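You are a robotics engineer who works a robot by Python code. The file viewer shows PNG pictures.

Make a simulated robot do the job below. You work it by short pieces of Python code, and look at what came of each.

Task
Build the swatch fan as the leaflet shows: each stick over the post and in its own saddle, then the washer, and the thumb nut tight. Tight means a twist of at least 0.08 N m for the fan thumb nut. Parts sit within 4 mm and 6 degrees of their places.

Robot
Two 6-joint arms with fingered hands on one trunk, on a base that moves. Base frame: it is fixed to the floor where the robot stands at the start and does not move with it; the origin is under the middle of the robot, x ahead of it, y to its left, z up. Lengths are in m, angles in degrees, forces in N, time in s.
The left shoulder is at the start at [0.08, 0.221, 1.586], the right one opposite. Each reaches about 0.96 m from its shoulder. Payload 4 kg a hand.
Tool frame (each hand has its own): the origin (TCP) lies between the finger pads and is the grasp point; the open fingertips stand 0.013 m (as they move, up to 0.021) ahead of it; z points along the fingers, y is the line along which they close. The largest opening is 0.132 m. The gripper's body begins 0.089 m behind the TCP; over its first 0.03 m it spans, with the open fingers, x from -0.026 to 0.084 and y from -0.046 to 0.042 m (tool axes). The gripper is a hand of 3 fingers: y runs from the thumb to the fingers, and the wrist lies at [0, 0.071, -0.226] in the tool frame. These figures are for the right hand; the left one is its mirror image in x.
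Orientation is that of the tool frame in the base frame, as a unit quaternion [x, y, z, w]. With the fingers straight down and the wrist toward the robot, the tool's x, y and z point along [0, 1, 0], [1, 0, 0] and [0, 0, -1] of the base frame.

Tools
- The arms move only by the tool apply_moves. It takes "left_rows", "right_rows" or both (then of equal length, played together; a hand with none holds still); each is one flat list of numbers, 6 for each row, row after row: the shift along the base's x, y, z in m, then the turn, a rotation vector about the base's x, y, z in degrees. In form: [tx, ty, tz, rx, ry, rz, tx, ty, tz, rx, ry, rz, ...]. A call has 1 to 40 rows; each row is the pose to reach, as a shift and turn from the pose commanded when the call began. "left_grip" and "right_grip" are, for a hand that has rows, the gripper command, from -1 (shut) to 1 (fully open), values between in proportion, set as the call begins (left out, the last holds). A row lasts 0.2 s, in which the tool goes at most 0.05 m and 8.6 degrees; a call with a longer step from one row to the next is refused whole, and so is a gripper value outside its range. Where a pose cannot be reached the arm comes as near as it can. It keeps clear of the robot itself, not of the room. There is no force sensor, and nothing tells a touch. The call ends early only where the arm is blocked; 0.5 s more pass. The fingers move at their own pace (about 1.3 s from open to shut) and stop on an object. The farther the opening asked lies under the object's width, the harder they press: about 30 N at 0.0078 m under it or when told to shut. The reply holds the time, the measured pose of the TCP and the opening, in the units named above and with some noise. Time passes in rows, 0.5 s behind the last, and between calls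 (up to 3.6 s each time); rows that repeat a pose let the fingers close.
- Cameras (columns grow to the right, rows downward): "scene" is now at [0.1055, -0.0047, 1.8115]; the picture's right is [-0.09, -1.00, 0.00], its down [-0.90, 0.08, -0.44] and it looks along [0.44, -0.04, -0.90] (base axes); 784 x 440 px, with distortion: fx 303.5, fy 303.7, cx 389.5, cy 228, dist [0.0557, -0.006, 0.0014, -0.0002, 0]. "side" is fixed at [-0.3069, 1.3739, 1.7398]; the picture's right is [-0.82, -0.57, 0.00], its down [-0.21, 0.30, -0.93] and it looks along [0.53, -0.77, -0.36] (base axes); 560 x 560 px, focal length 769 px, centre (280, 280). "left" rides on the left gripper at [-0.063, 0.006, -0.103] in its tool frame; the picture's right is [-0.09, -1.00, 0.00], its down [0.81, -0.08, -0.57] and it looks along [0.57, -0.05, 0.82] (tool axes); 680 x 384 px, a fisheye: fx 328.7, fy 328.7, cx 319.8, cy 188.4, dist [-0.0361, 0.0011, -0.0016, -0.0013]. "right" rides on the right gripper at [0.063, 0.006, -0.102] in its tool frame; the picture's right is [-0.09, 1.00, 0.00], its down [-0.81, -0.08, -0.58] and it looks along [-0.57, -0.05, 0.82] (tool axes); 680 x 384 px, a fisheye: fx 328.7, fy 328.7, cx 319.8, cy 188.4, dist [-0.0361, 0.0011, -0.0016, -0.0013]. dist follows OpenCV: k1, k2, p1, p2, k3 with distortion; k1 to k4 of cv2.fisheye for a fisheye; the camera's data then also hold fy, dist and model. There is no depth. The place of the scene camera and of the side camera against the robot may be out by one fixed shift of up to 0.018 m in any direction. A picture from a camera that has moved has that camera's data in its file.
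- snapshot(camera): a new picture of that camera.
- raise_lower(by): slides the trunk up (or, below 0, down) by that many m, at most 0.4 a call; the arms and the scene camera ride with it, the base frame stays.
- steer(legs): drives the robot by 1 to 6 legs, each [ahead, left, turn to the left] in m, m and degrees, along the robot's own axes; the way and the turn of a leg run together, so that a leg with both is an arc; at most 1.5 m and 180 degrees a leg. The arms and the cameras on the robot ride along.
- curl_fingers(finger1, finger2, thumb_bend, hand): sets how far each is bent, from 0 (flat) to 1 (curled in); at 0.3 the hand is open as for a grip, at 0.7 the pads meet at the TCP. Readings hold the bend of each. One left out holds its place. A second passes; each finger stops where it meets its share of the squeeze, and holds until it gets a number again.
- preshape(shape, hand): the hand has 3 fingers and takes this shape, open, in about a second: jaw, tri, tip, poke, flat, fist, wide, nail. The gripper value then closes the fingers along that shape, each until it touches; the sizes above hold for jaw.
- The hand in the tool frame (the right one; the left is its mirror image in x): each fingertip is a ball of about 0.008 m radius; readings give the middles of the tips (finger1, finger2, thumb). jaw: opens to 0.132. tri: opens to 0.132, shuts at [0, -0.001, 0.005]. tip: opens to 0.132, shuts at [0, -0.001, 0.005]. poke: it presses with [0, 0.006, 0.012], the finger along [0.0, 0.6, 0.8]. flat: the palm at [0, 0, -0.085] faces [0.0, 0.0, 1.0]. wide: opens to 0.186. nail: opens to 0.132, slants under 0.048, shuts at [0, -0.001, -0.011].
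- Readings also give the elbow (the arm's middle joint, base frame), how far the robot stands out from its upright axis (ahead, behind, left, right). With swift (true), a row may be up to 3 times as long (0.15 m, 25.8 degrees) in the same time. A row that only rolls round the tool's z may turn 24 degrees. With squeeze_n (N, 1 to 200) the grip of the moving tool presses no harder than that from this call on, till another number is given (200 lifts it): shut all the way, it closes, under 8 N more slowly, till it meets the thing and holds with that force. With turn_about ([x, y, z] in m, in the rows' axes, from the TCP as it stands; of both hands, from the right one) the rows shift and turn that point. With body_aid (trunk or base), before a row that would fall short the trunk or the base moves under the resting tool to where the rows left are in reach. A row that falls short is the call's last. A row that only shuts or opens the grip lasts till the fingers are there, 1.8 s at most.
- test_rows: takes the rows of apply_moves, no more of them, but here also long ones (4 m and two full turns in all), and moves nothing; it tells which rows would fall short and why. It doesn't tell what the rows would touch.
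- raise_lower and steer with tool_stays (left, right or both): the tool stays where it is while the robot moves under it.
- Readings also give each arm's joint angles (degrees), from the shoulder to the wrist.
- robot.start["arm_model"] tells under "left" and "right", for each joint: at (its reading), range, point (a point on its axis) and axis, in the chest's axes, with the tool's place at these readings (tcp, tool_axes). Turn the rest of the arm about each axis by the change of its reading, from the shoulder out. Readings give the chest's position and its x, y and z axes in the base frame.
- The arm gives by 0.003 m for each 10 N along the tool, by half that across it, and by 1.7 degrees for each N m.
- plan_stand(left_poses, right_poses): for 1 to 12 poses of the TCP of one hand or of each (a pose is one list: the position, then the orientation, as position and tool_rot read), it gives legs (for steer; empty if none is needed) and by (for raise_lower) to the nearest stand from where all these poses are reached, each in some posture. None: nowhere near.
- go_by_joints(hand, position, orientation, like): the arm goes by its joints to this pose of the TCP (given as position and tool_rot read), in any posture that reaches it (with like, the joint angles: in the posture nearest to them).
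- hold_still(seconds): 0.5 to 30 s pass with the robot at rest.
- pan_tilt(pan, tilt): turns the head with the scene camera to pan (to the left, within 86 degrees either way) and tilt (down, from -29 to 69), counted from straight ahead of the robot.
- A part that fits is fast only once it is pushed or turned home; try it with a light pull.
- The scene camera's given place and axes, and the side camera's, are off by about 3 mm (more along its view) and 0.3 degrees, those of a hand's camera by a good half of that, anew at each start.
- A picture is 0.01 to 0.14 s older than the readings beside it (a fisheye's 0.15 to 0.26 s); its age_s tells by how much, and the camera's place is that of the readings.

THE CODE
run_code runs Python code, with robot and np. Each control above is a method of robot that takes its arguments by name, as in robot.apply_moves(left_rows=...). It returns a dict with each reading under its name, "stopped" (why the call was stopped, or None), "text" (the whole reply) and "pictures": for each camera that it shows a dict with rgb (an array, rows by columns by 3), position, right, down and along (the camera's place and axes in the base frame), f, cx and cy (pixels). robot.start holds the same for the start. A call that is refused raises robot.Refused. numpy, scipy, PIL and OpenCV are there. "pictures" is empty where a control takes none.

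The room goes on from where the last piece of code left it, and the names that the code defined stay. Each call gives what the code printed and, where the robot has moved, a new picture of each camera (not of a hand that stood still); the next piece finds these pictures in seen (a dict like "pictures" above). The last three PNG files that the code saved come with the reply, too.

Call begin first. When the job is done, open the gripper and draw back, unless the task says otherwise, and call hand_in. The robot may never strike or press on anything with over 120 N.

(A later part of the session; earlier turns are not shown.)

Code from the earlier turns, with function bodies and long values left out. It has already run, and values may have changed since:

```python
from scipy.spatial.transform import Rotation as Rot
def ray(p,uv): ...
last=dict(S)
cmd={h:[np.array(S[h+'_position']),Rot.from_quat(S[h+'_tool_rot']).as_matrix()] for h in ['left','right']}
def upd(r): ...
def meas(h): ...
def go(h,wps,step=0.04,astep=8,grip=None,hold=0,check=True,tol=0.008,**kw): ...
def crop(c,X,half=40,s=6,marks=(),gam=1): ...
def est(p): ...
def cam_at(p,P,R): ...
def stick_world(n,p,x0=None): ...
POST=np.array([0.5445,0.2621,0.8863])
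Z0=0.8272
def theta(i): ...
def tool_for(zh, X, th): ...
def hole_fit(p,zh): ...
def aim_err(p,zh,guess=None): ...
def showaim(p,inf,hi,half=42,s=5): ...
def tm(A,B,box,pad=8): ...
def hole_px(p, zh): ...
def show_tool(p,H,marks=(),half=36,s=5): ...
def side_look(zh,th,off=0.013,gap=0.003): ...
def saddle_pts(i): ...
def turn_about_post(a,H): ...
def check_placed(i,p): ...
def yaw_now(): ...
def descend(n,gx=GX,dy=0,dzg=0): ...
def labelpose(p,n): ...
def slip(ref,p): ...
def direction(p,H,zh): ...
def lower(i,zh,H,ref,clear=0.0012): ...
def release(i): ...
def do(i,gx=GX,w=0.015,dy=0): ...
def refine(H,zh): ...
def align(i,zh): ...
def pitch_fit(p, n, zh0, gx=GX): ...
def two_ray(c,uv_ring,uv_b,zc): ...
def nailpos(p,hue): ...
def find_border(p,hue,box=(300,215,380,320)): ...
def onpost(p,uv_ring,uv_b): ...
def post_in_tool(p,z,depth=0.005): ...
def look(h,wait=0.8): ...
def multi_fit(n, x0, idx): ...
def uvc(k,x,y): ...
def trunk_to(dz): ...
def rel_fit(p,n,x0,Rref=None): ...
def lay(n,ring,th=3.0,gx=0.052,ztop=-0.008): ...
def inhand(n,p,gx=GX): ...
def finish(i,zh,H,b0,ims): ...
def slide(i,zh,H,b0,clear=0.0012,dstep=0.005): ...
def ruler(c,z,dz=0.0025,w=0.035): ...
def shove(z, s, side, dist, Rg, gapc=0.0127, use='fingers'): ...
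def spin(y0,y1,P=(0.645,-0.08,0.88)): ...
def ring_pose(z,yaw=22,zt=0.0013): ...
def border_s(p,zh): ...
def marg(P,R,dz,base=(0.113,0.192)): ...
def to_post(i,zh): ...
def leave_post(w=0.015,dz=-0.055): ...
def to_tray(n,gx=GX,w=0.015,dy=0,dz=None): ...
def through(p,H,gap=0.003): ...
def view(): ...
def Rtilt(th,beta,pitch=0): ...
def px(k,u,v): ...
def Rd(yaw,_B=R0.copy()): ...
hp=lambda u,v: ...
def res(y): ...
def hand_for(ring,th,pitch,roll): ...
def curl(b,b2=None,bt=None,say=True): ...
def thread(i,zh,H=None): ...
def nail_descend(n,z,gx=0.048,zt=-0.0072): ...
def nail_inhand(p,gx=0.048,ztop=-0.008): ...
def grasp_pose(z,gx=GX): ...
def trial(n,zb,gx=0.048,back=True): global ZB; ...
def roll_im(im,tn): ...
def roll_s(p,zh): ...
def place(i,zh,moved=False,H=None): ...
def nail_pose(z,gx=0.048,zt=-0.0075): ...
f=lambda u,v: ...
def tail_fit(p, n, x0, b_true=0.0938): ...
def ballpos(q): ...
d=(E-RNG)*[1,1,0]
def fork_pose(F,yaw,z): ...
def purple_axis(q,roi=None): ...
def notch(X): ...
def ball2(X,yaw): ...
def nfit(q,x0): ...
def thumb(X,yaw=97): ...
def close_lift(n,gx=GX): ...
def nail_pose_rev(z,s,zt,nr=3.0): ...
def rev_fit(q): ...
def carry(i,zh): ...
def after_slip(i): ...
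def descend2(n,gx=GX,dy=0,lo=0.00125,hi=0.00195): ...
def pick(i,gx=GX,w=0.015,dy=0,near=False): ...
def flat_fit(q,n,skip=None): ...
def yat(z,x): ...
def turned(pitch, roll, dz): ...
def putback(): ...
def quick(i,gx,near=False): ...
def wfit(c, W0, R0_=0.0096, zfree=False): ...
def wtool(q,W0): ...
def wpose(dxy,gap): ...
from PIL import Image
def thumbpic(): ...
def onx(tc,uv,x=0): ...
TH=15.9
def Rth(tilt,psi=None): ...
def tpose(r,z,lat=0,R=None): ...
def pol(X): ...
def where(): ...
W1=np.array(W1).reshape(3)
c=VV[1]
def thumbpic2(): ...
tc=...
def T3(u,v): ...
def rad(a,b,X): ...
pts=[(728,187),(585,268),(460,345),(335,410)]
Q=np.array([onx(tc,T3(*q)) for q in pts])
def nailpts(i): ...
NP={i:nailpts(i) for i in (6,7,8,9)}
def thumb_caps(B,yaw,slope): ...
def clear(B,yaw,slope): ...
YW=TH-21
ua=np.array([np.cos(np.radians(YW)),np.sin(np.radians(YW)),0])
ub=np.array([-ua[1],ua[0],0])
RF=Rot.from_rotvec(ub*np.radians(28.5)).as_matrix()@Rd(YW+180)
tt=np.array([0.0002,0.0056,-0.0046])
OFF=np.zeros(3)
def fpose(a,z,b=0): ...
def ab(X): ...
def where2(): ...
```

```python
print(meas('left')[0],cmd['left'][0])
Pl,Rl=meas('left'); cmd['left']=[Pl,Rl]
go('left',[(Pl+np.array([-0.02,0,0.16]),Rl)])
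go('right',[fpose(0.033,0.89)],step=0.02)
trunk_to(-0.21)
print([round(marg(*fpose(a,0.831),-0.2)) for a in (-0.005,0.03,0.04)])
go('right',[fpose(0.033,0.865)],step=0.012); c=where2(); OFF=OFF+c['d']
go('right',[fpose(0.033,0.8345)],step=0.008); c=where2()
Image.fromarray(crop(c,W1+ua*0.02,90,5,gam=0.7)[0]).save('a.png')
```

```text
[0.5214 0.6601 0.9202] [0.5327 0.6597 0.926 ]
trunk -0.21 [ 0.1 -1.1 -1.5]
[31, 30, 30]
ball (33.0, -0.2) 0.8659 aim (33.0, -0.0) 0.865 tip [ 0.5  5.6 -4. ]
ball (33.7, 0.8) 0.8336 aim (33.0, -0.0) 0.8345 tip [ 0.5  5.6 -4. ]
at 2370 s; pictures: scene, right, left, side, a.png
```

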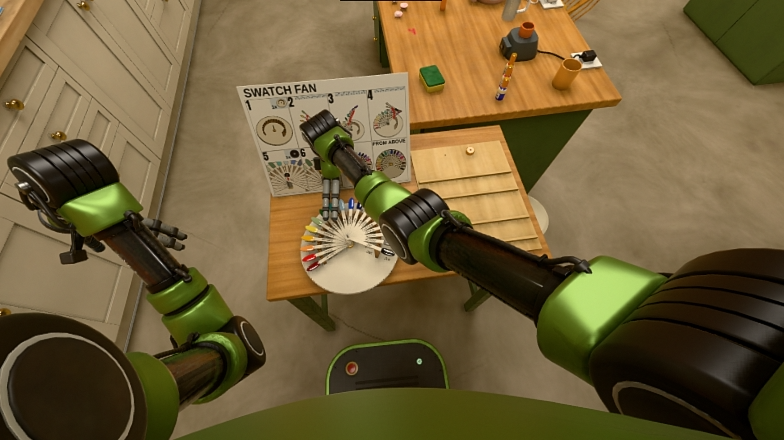

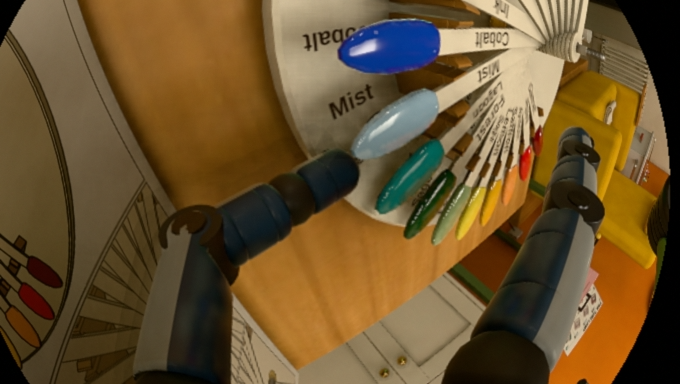

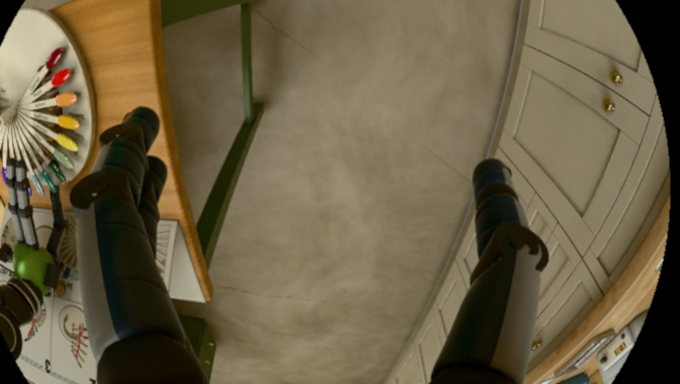

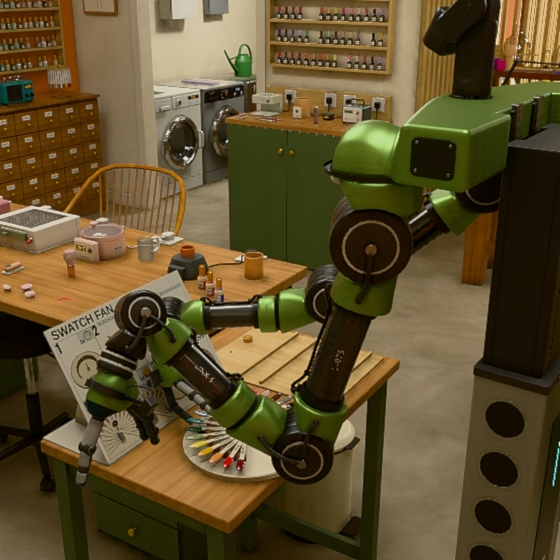

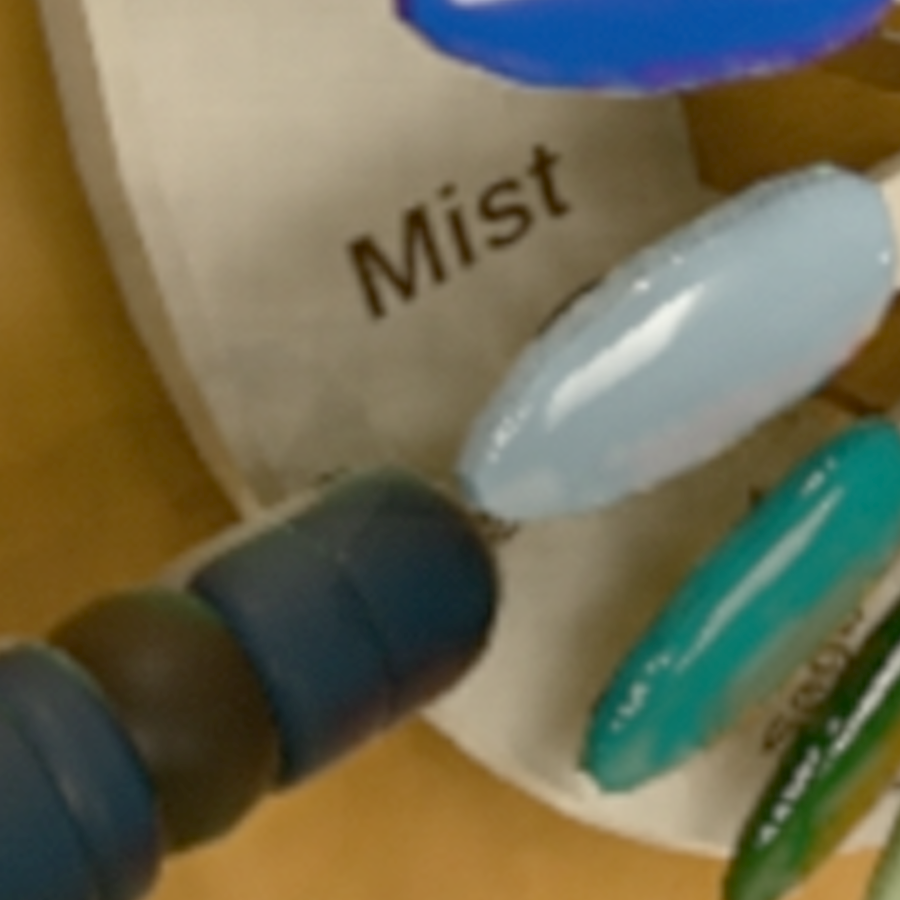

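```python
OFF=OFF+c['d']*0.6
ims=[crop(c,W1+ua*0.01,70,4,gam=0.7)[0]]
for a in (0.016,0.005,-0.0045):
    go('right',[fpose(a,0.8318)],step=0.004); c=where2(); ims.append(crop(c,W1+ua*0.01,70,4,gam=0.7)[0])
Image.fromarray(np.vstack([np.hstack(ims[:2]),np.hstack(ims[2:])])).save('a.png')
```

```text
ball (15.7, 0.1) 0.8321 aim (16.0, 0.0) 0.8318 tip [ 0.5  5.6 -4. ]
ball (3.9, 0.6) 0.8315 aim (5.0, 0.0) 0.8318 tip [ 0.5  5.6 -4. ]
ball (-4.9, -0.4) 0.8326 aim (-4.5, -0.0) 0.8318 tip [ 0.5  5.6 -4. ]
at 2376 s; pictures: scene, right, side, a.png
```

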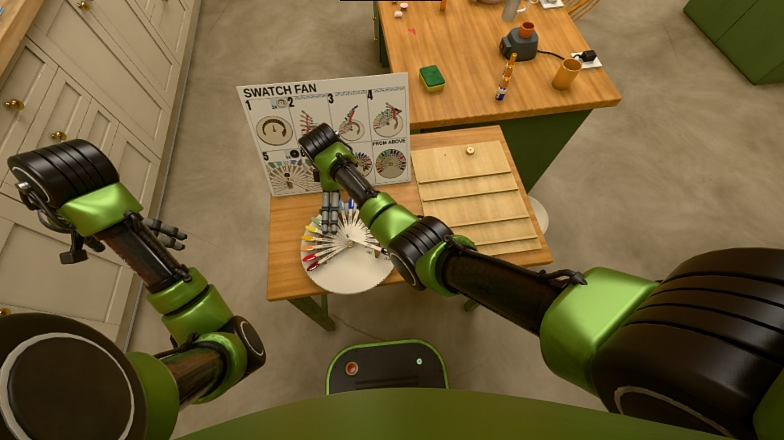

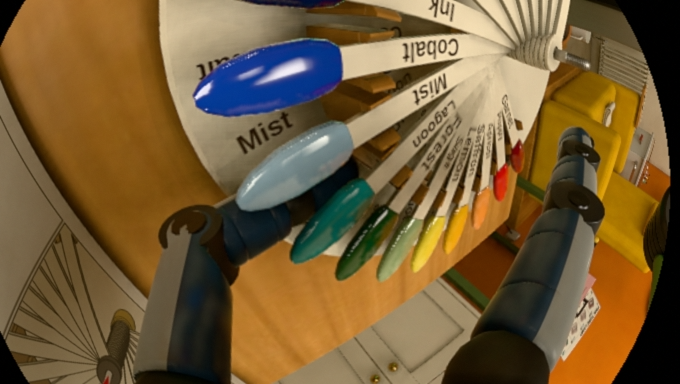

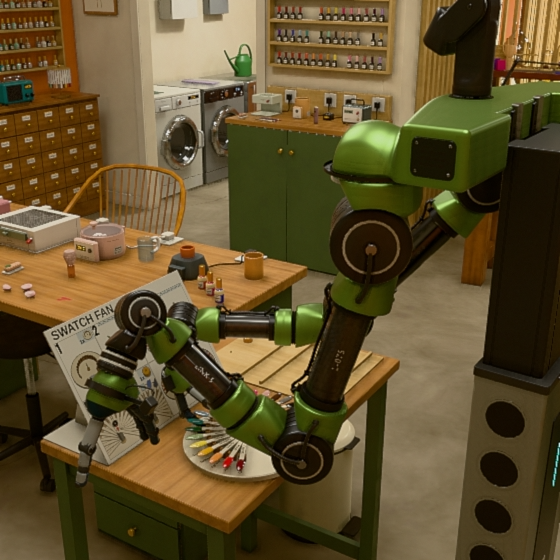

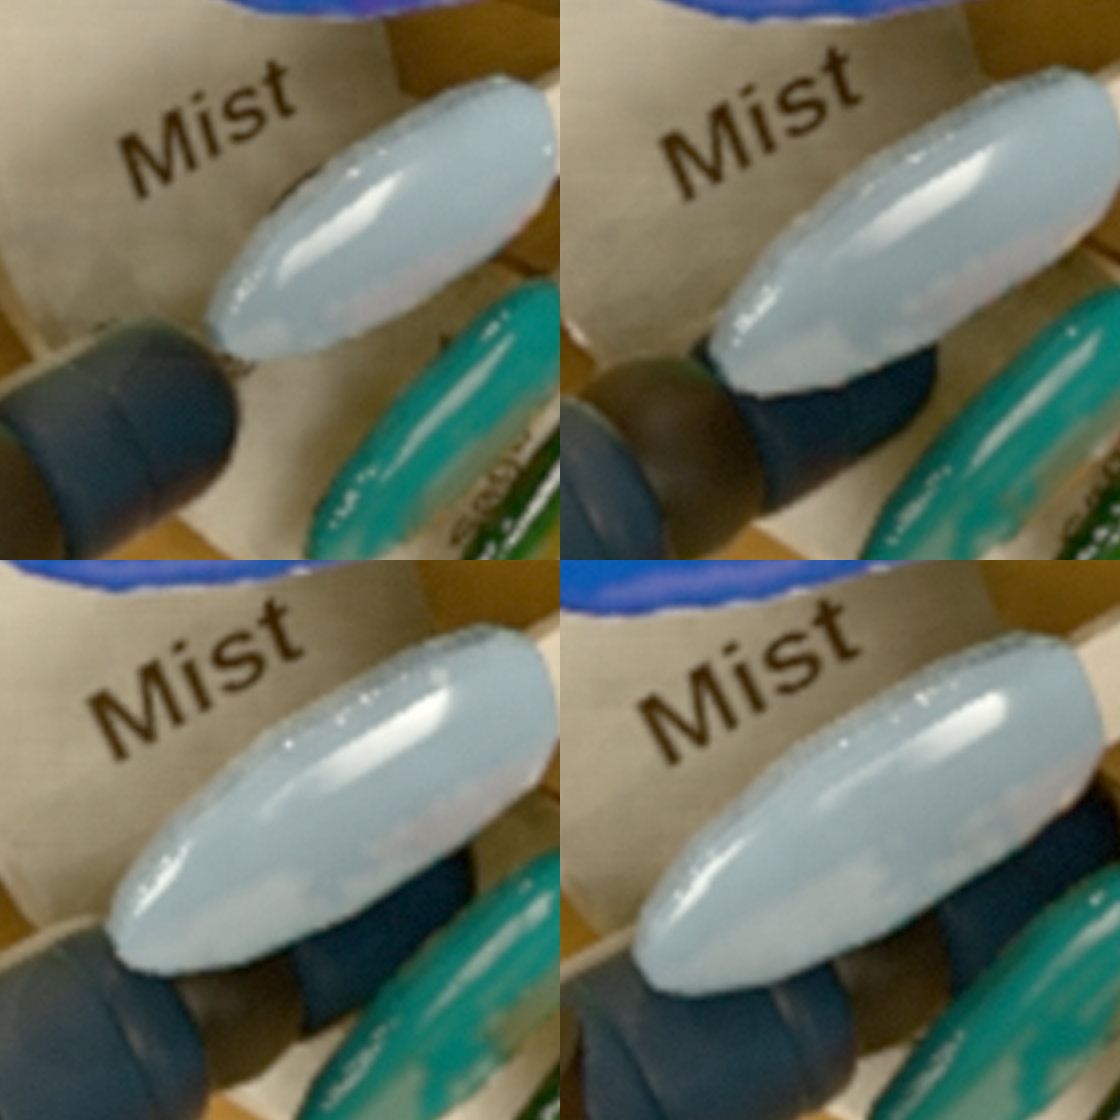

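```python
go('right',[fpose(-0.005,0.8285)],step=0.0017); c=where2(); ims=[crop(c,W1+ua*0.01,70,4,gam=0.7)[0]]
go('right',[fpose(0.017,0.8285)],step=0.0025); c=where2(); ims.append(crop(c,W1+ua*0.01,70,4,gam=0.7)[0])
go('right',[fpose(0.020,0.8335),fpose(0.033,0.836)],step=0.004); c=where2(); ims.append(crop(c,W1+ua*0.01,70,4,gam=0.7)[0])
go('right',[fpose(0.033,0.875)],step=0.01); c=where2(); ims.append(crop(c,W1+ua*0.01,70,4,gam=0.7)[0])
Image.fromarray(np.vstack([np.hstack(ims[:2]),np.hstack(ims[2:])])).save('a.png')
```

```text
ball (-4.8, -0.8) 0.83 aim (-5.0, -0.0) 0.8285 tip [ 0.   6.2 -4. ]
ball (16.4, -0.5) 0.8287 aim (17.0, -0.0) 0.8285 tip [ 0.3  5.1 -3.6]
ball (31.6, -1.0) 0.8368 aim (33.0, -0.0) 0.836 tip [ 0.3  5.1 -3.6]
ball (32.0, -0.3) 0.8757 aim (33.0, -0.0) 0.875 tip [ 0.3  5.1 -3.6]
at 2385 s; pictures: scene, right, side, a.png
```

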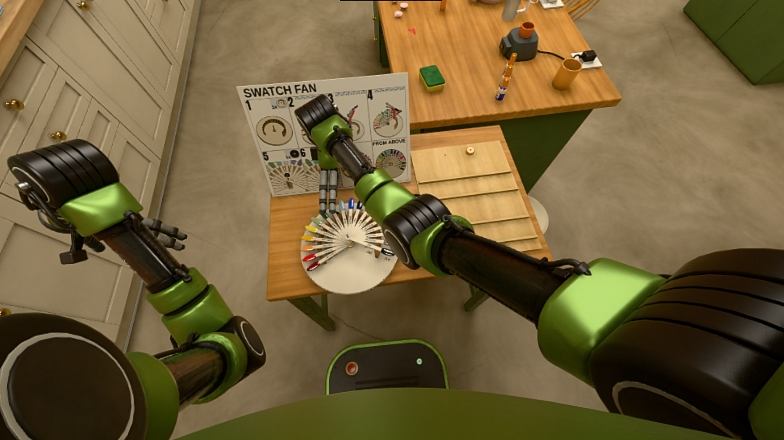

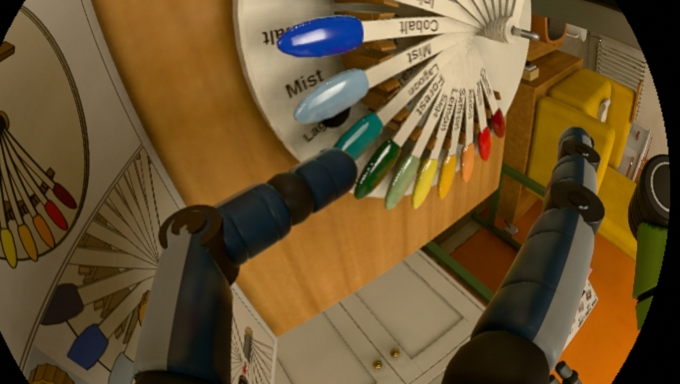

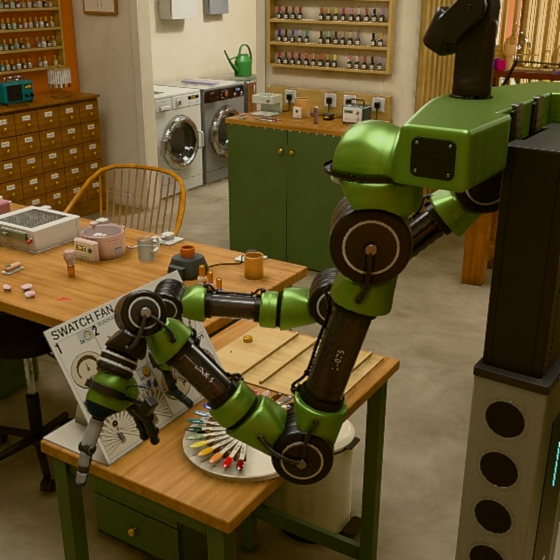

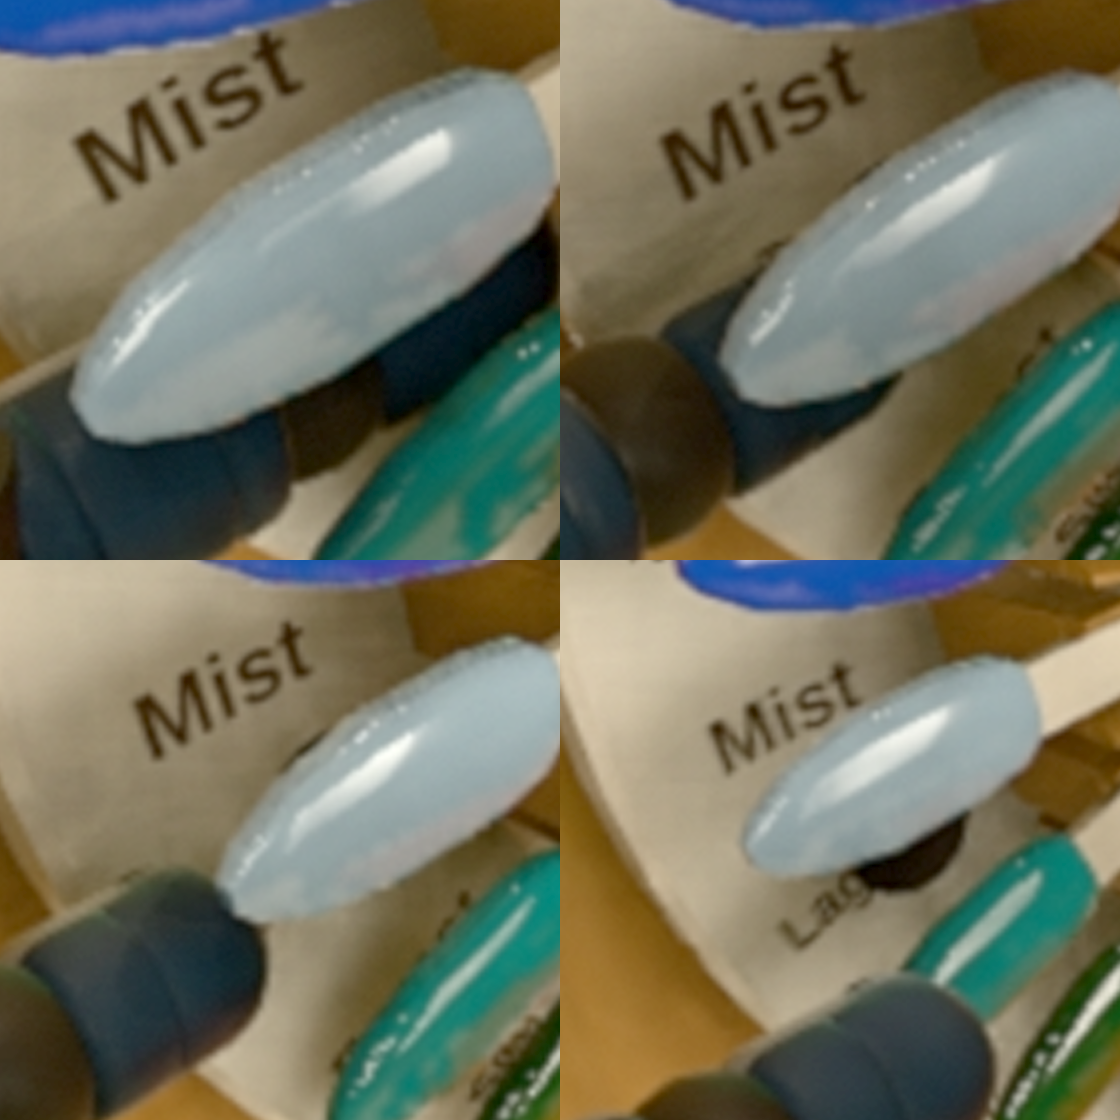

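```python
def wlook():
    cs=[]
    for z,b in ((0.885,0.018),):
        go('right',[fpose(0.030,z,b)],step=0.012); p=look('right'); Pe,Re=est(p); cs.append(cam_at(p,Pe,Re))
    return cs[0]
c=wlook()
ring=lambda W,r=0.0099: W+r*np.array([[np.cos(a),np.sin(a),0] for a in np.linspace(0,6.28,30)])
im,inf=crop(c,W1,40,10,marks=[(ring(W1),(255,0,0)),(ring(W1,0.003),(255,0,0))],gam=0.5); Image.fromarray(im).save('a.png'); print(inf)
```

```text
(279, 34, 10)
at 2387 s; pictures: scene, right, side, a.png
```

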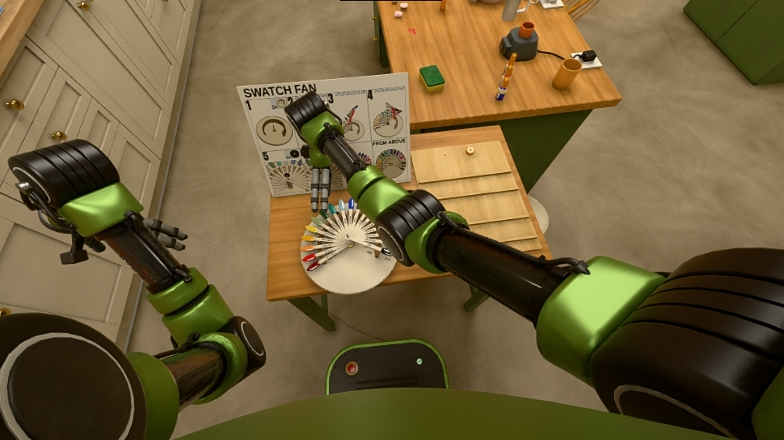

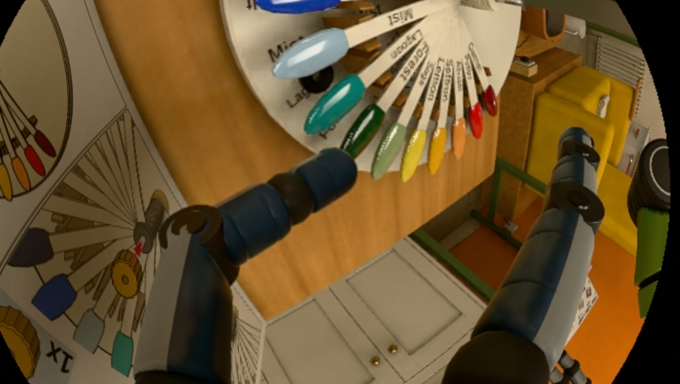

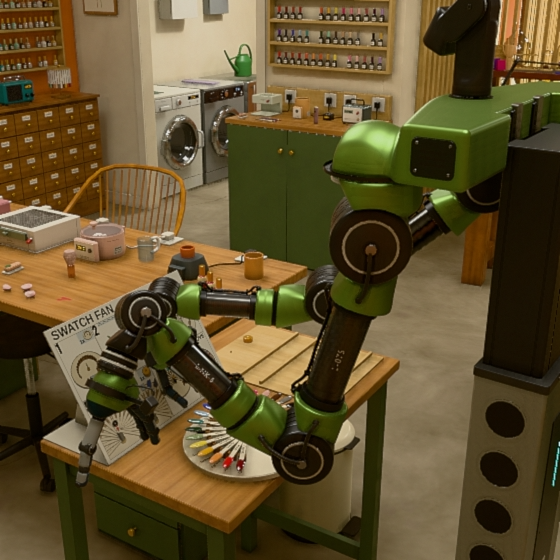

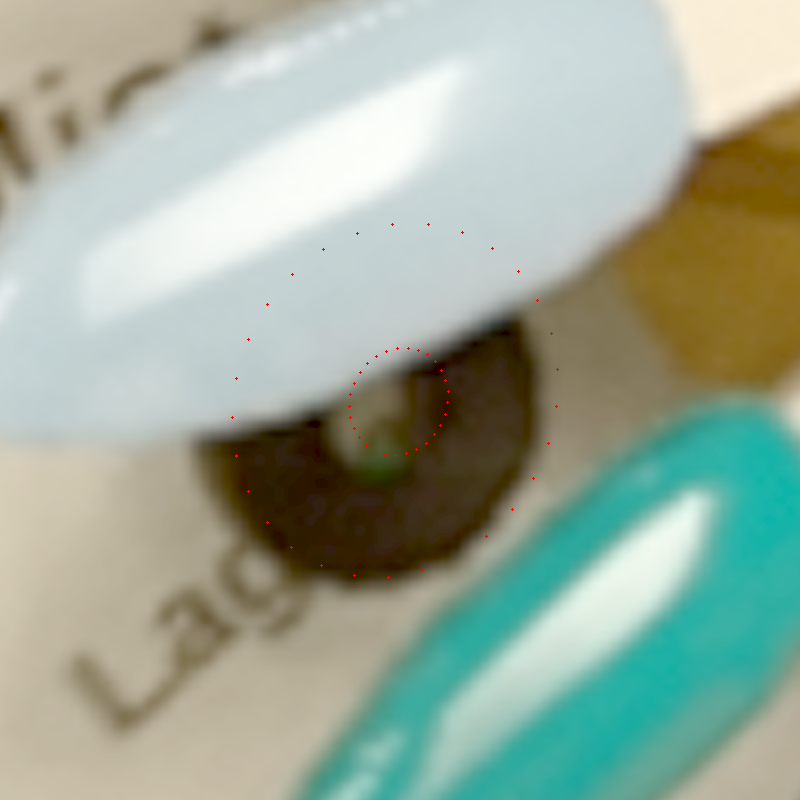

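```python
def stroke(a0,a1,zp,b=0.0,zin=0.8318):
    go('right',[fpose(0.033,0.87,b)],step=0.012)
    go('right',[fpose(0.033,0.834,b),fpose(0.026,zin,b)],step=0.008)
    go('right',[fpose(a0,zin,b)],step=0.004); c=where2(); ims=[crop(c,W1+ua*0.01,70,4,gam=0.7)[0]]
    go('right',[fpose(a0,zp,b)],step=0.0017); c=where2(); ims.append(crop(c,W1+ua*0.01,70,4,gam=0.7)[0])
    go('right',[fpose(a1,zp,b)],step=0.0025); c=where2(); ims.append(crop(c,W1+ua*0.01,70,4,gam=0.7)[0])
    go('right',[fpose(a1+0.001,0.834,b),fpose(0.033,0.837,b),fpose(0.033,0.87,b)],step=0.005)
    c=wlook(); ims.append(crop(c,W1+ua*0.01,70,4,marks=[(ring(W1),(255,0,0))],gam=0.6)[0])
    Image.fromarray(np.vstack([np.hstack(ims[:2]),np.hstack(ims[2:])])).save('a.png'); return c
c=stroke(-0.004,0.017,0.8270,b=0.0005)
```

```text
ball (-4.6, 0.7) 0.8327 aim (-4.0, 0.5) 0.8318 tip [ 0.3  5.1 -3.6]
ball (-3.6, 1.0) 0.8288 aim (-4.0, 0.5) 0.827 tip [-0.4  7.5 -4.4]
ball (15.6, -0.3) 0.827 aim (17.0, 0.5) 0.827 tip [-1.   6.3 -3.8]
at 2402 s; pictures: scene, side, a.png
```

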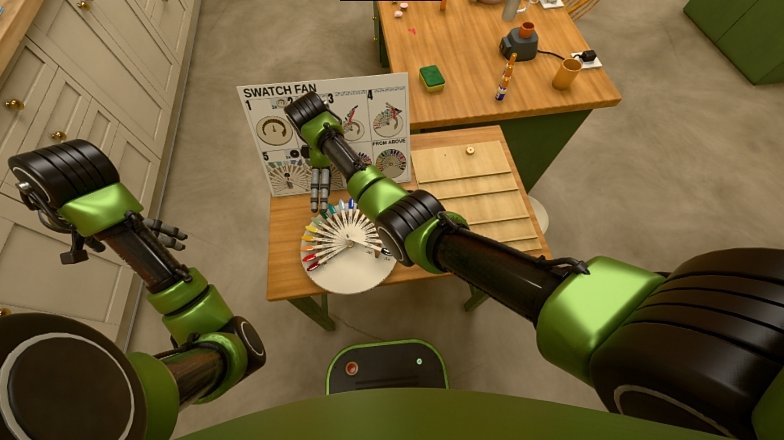

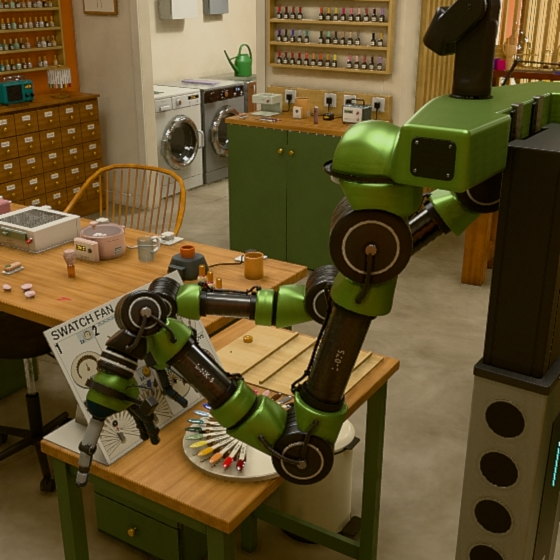

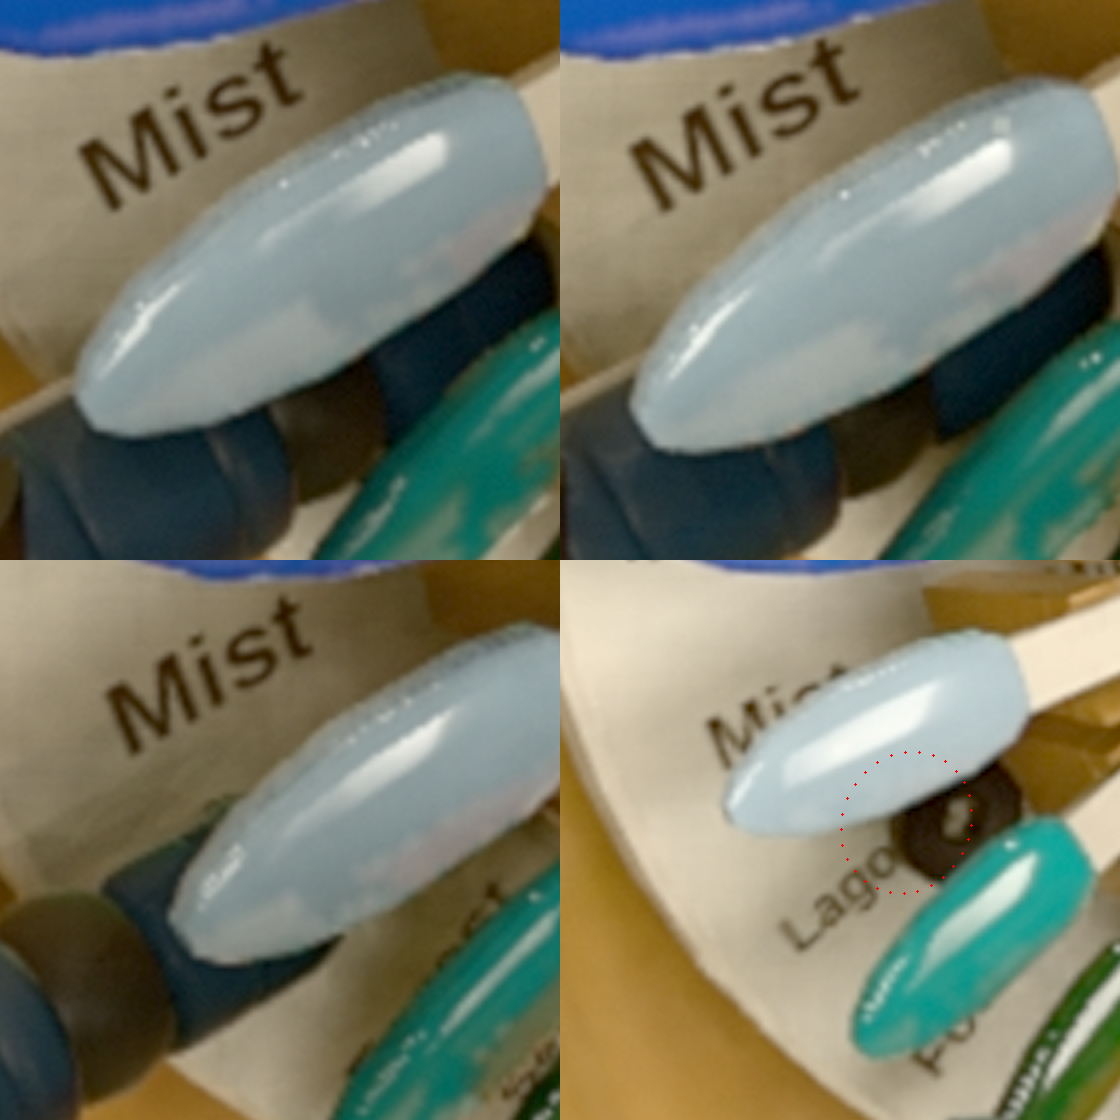

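```python
def blade(ax,slope):
    a=np.array([np.cos(np.radians(ax)),np.sin(np.radians(ax)),0]); b=np.array([-a[1],a[0],0])
    return Rot.from_rotvec(b*np.radians(90-slope-48.5)).as_matrix()@Rd(ax+180),a,b
def PB(r,th,z): return np.array([POST[0]+r/1000*np.cos(np.radians(th)),POST[1]+r/1000*np.sin(np.radians(th)),z])
def rth(X): d=np.array(X).reshape(3)-POST; return round(float(np.hypot(d[0],d[1])*1000),1),round(float(np.degrees(np.arctan2(d[1],d[0]))),1)
for ax in (15,20,25,30):
    R,a,b=blade(ax,3.5)
    print(ax,[[round(marg(PB(r,th,0.827)-R@tt,R,dz)) for r,th in ((130,30),(95,33),(95,10),(100,-15))] for dz in (-0.21,-0.27)])
go('right',[fpose(0.035,0.895,0.018)],step=0.012)
R,a,b=blade(18,3.5)
VV=[]
for X in (PB(128,30,0.895),PB(128,42,0.89)):
    go('right',[(X-R@tt,R)],step=0.02,astep=5); p=look('right'); Pe,Re=est(p); VV.append(cam_at(p,Pe,Re)); print(last['right_joint angles'])
W2=PB(96,22.5,0.8215)
wall=np.array([PB(86,t,0.818) for t in np.arange(-12,50,2.)])
ims=[crop(c,W2,50,8,marks=[(ring(W2),(255,0,0)),(wall,(0,0,255))],gam=0.6) for c in VV]
Image.fromarray(np.hstack([i[0] for i in ims])).save('a.png'); print([i[1] for i in ims])
```

```text
15 [[-53, 12, 9, 5], [-50, 12, 9, 5]]
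20 [[-53, 8, 5, 1], [-50, 8, 5, 1]]
25 [[-53, 4, 0, -3], [-51, 4, 0, -3]]
30 [[-53, -1, -4, -8], [-51, -1, -4, -8]]
[-34.9, 54.9, 0.0, 27.9, -0.5, -80.7, -163.0]
[-37.2, 54.9, 0.0, 27.6, -0.6, -80.4, -160.6]
[(236, 22, 8), (220, -18, 8)]
at 2408 s; pictures: scene, right, side, a.png
```

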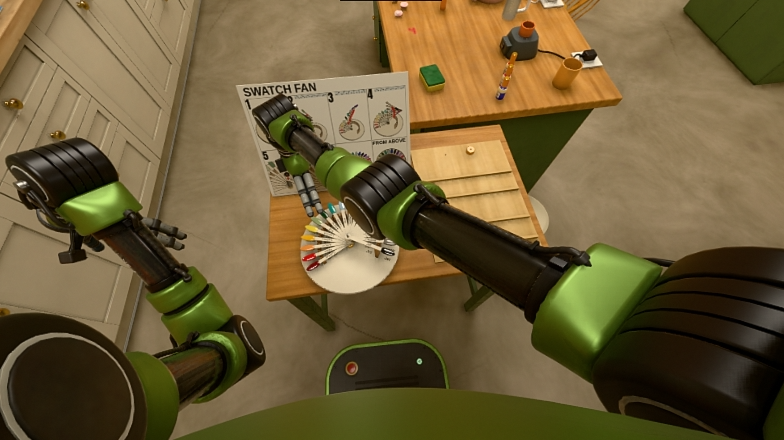

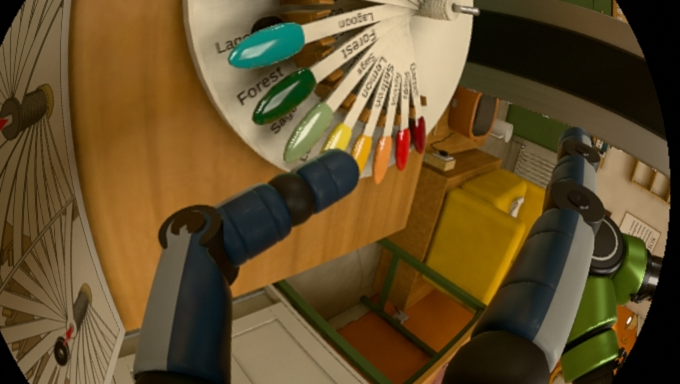

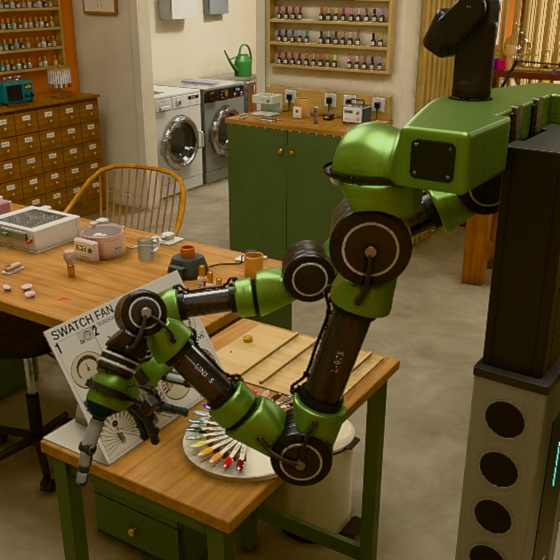

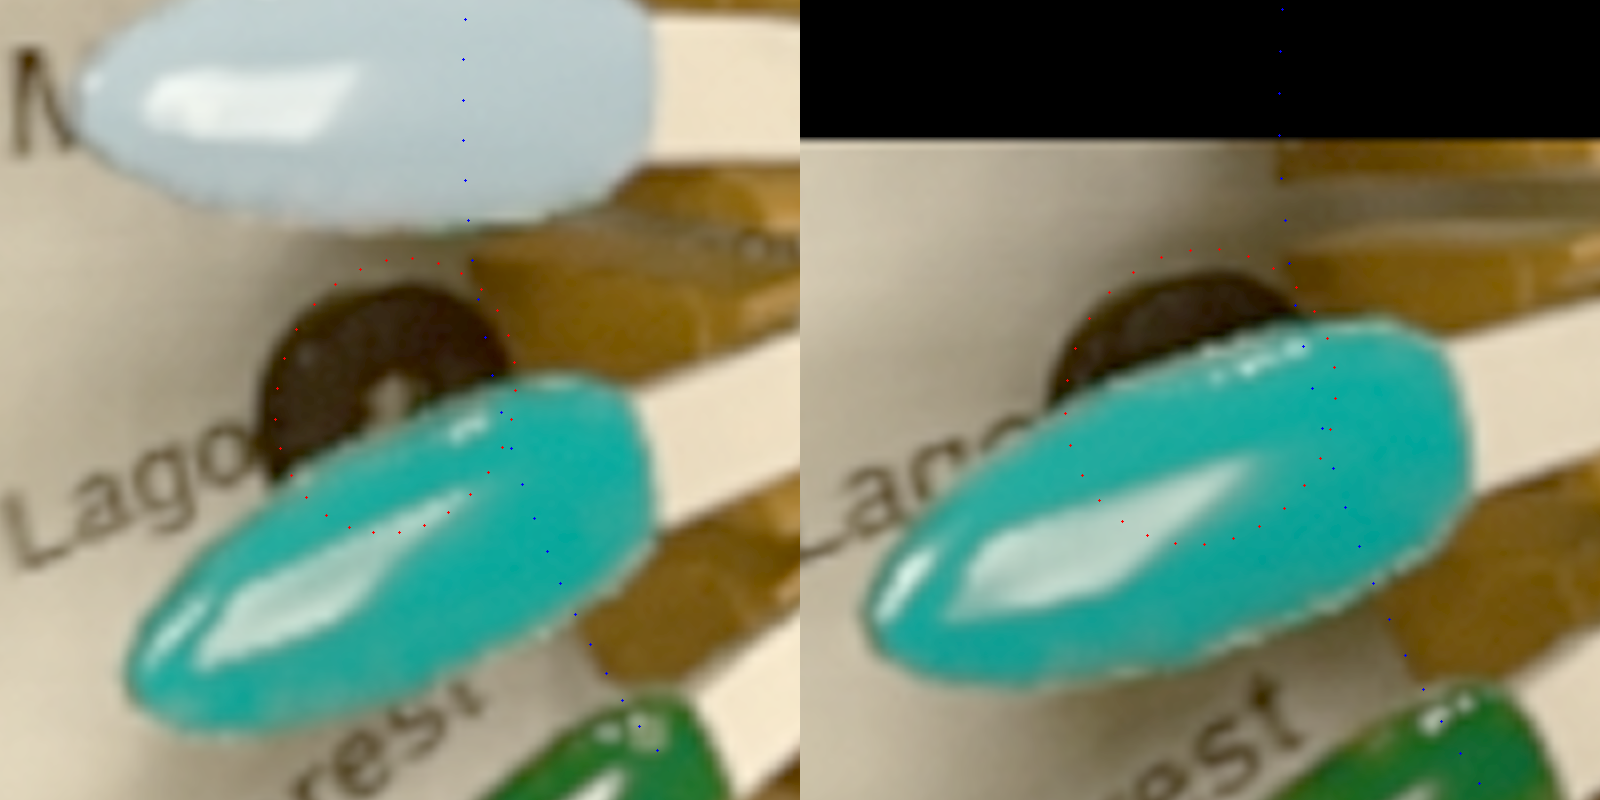

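```python
W2=PB(96.2,23.8,0.8215)
NPall=np.vstack([nailpts(i) for i in range(2,12)])
def bp(x,y,z,slope=3.5,ax=0):
    R,a,b=blade(ax,slope); X=np.array([POST[0]+x/1000,POST[1]+y/1000,z]); return X-R@tt-OFF,R
def chk(P,R):
    P=P+OFF; B=P+R@tt; d=R@np.array([0,-np.sin(np.radians(48.5)),-np.cos(np.radians(48.5))])
    cs=[(B+d*x/1000,0.0087) for x in range(0,27,2)]+[(B+d*x/1000,0.0098) for x in range(28,50,2)]+[(B+d*0.054,0.014)]
    K=B+d*0.054; T=P+R@np.array([0,-0.023,-0.089]); cs+=[(K+(T-K)*f,0.012) for f in np.linspace(0.1,1,8)]
    n=min(np.linalg.norm(NPall-c0,axis=1).min()-r for c0,r in cs)
    lf=lambda X:((0.735+0.58*(X[2]-0.815))-X[0])*0.865
    l=min(min(lf(c0)-r for c0,r in cs),lf(P+R@np.array([0,-0.046,-0.119])))
    w=min(np.hypot(*(c0-W2)[:2]) for c0,r in cs[:12])
    return 'nails %.1f leaflet %.0f washer %.1f marg %d'%(n*1000,l*1000,w*1000,marg(P,R,-0.27))
plan=[(128,36.5,0.87,13),(128,36.5,0.85,13),(128,36.5,0.832,13),(116,28,0.8305,10.5),(104,20,0.8295,7),(96,19,0.8285,3.5),(93.5,19.5,0.8265,3.5)]
for q in plan: print(q,chk(*bp(*q)))
for th in (15,20,25,30,35,40):
    q=(95.3*np.cos(np.radians(th)),95.3*np.sin(np.radians(th)),0.8268); print(np.round(q,1),chk(*bp(*q)))
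for y in (70,80,90,100): print(y,chk(*bp(76,y,0.8268)))
```

```text
(128, 36.5, 0.87, 13) nails 15.9 leaflet 28 washer 40.0 marg 23
(128, 36.5, 0.85, 13) nails 4.7 leaflet 18 washer 40.0 marg 23
(128, 36.5, 0.832, 13) nails 9.1 leaflet 9 washer 40.0 marg 23
(116, 28, 0.8305, 10.5) nails 6.0 leaflet 17 washer 30.0 marg 23
(104, 20, 0.8295, 7) nails 3.9 leaflet 22 washer 24.7 marg 22
(96, 19, 0.8285, 3.5) nails 6.1 leaflet 22 washer 21.4 marg 22
(93.5, 19.5, 0.8265, 3.5) nails 7.9 leaflet 23 washer 20.1 marg 22
[92.1 24.7  0.8] nails 7.8 leaflet 24 washer 14.7 marg 22
[89.6 32.6  0.8] nails 7.8 leaflet 26 washer 6.4 marg 23
[86.4 40.3  0.8] nails 5.7 leaflet 29 washer 1.5 marg 24
[82.5 47.6  0.8] nails 5.1 leaflet 33 washer 8.8 marg 24
[78.1 54.7  0.8] nails 4.3 leaflet 36 washer 15.8 marg 24
[73.  61.3  0.8] nails 3.4 leaflet 41 washer 22.5 marg 24
70 nails 3.4 leaflet 38 washer 31.2 marg 25
80 nails 3.3 leaflet 38 washer 41.2 marg 27
90 nails 3.4 leaflet 38 washer 51.2 marg 28
100 nails 3.2 leaflet 38 washer 61.2 marg 29
at 2408 s; pictures: none, as the robot has not moved
```

```python
go('right',[bp(120,40,0.90,13,8),bp(120,36.5,0.895,13,0)],step=0.02,astep=5)
curl(0,0,0.7); curl(0,0,0.8); upd(robot.hold_still(seconds=0.6)); print(last['right_fingertips'])
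trunk_to(-0.27)
def where3():
    p=look('right'); Pe,Re=est(p); b=Pe+Re@tt; bc=cmd['right'][0]+cmd['right'][1]@tt+OFF
    print('ball',((b-POST)[:2]*1000).round(1),rth(b),b[2].round(4),'aim',((bc-POST)[:2]*1000).round(1),bc[2].round(4),'tip',(np.array(last['right_fingertips'][2])*1000).round(1)); c=cam_at(p,Pe,Re); c['d']=b-bc; return c
go('right',[bp(*plan[0])],step=0.01); c=where3(); OFF=OFF+c['d']*0.7
go('right',[bp(*plan[1]),bp(*plan[2])],step=0.008); c=where3(); OFF=OFF+c['d']*0.5
go('right',[bp(*plan[3]),bp(*plan[4]),bp(99,19,0.829)],step=0.004,astep=1.5); c=where3()
Image.fromarray(crop(c,W2,90,5,marks=[(ring(W2),(255,0,0)),(wall,(0,0,255))],gam=0.6)[0]).save('a.png')
```

```text
curl 0 0.0991 [[12.2, 103.7, -12.3], [-12.3, 104.4, -14.9], [0.5, -7.8, 4.4]]
  curl 0 0.0843 [[12.2, 103.7, -12.3], [-12.3, 104.4, -14.9], [-0.4, 5.1, -3.9]]
[[0.0122, 0.1037, -0.0123], [-0.0123, 0.1044, -0.0149], [-0.0004, 0.0051, -0.0039]]
trunk -0.27 [-0.3  0.1  0.9]
ball [126.9  35.9] (131.9, 15.8) 0.8691 aim [128.   36.5] 0.87 tip [-0.4  5.1 -3.9]
ball [128.4  37.7] (133.8, 16.4) 0.8324 aim [128.   36.5] 0.832 tip [-0.4  5.1 -3.9]
ball [98.8 18.6] (100.5, 10.6) 0.8283 aim [99. 19.] 0.829 tip [-0.4  5.1 -3.9]
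at 2423 s; pictures: scene, right, left, side, a.png
```

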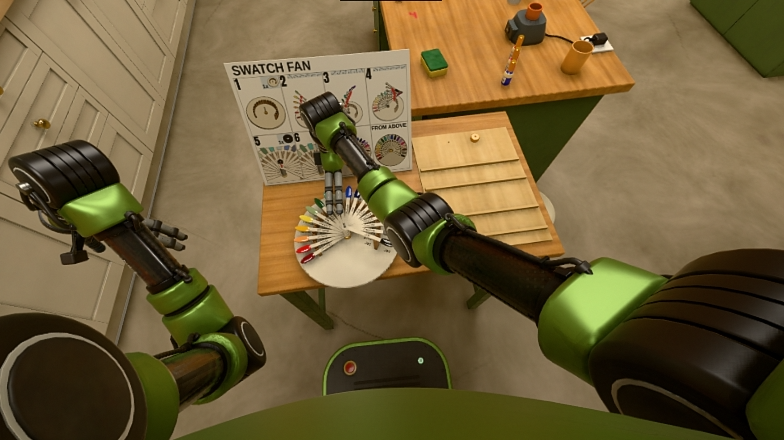

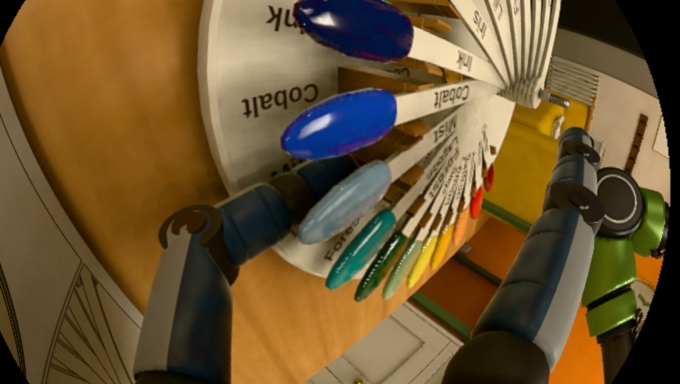

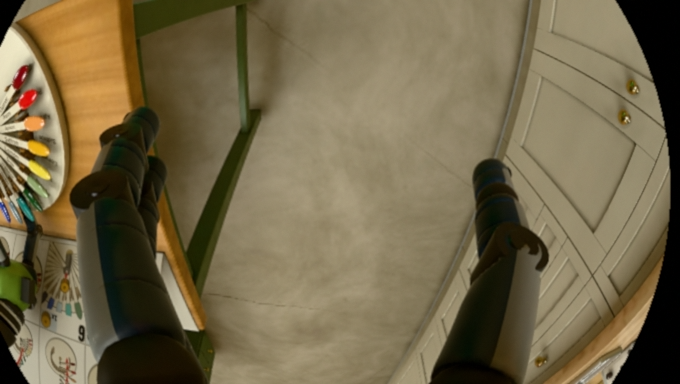

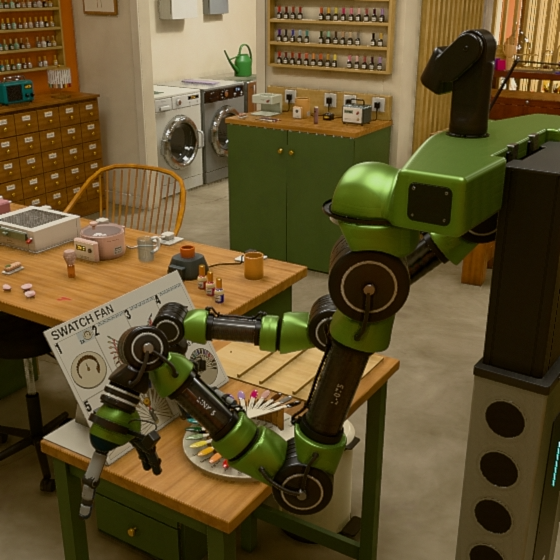

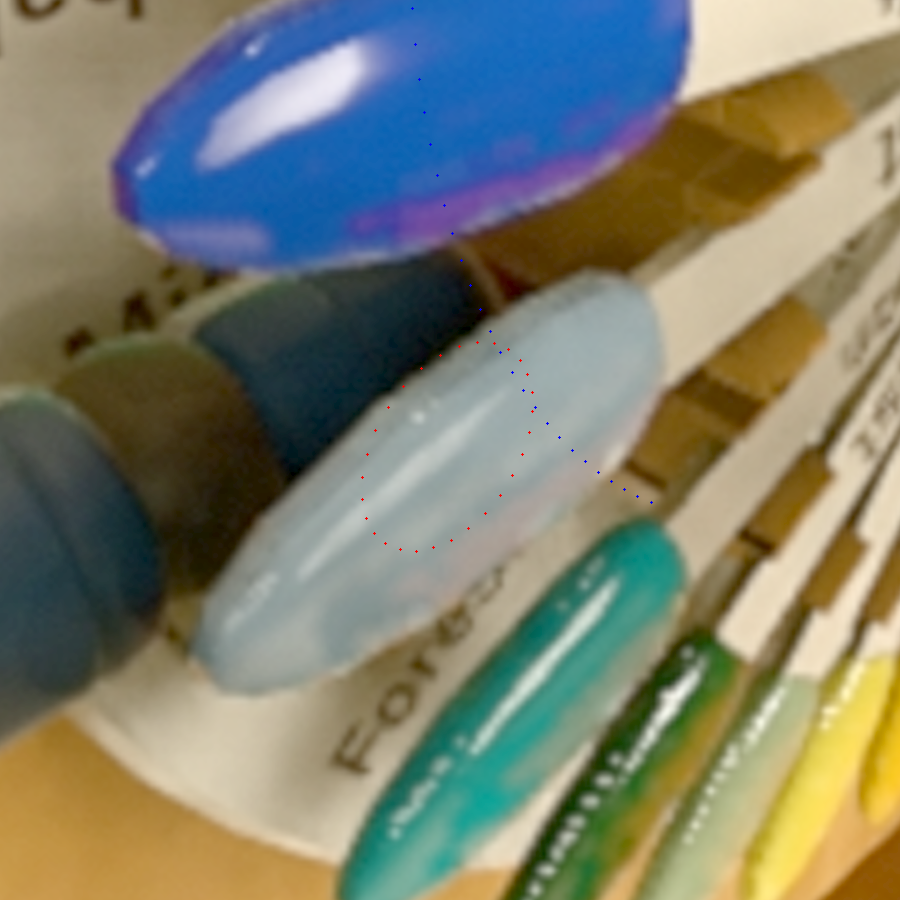

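```python
def arc(th,r=95.1,z=0.8270): return bp(r*np.cos(np.radians(th)),r*np.sin(np.radians(th)),z)
def pic3(c,W): return crop(c,W,60,5,marks=[(ring(W),(255,0,0)),(wall,(0,0,255))],gam=0.55)[0]
go('right',[arc(11.5)],step=0.002); c=where3(); ims=[]
for t0,t1 in ((12,18),(19,23),(24,27)):
    go('right',[arc(t) for t in np.arange(t0,t1+0.1,1.0)],step=0.003); c=where3(); ims.append(pic3(c,PB(97,t1+10,0.8215)))
Image.fromarray(np.hstack(ims)).save('a.png')
```

```text
ball [93.9 18.5] (95.7, 11.2) 0.8271 aim [93.2 19. ] 0.827 tip [-0.4  5.1 -3.9]
ball [90.8 29.4] (95.5, 18.0) 0.8268 aim [90.4 29.4] 0.827 tip [-0.4  5.1 -3.9]
ball [87.9 37.9] (95.7, 23.3) 0.8261 aim [87.5 37.2] 0.827 tip [-0.4  5.1 -3.9]
ball [84.8 42.1] (94.7, 26.4) 0.8268 aim [84.7 43.2] 0.827 tip [-0.4  4.7 -4. ]
at 2432 s; pictures: scene, right, side, a.png
```

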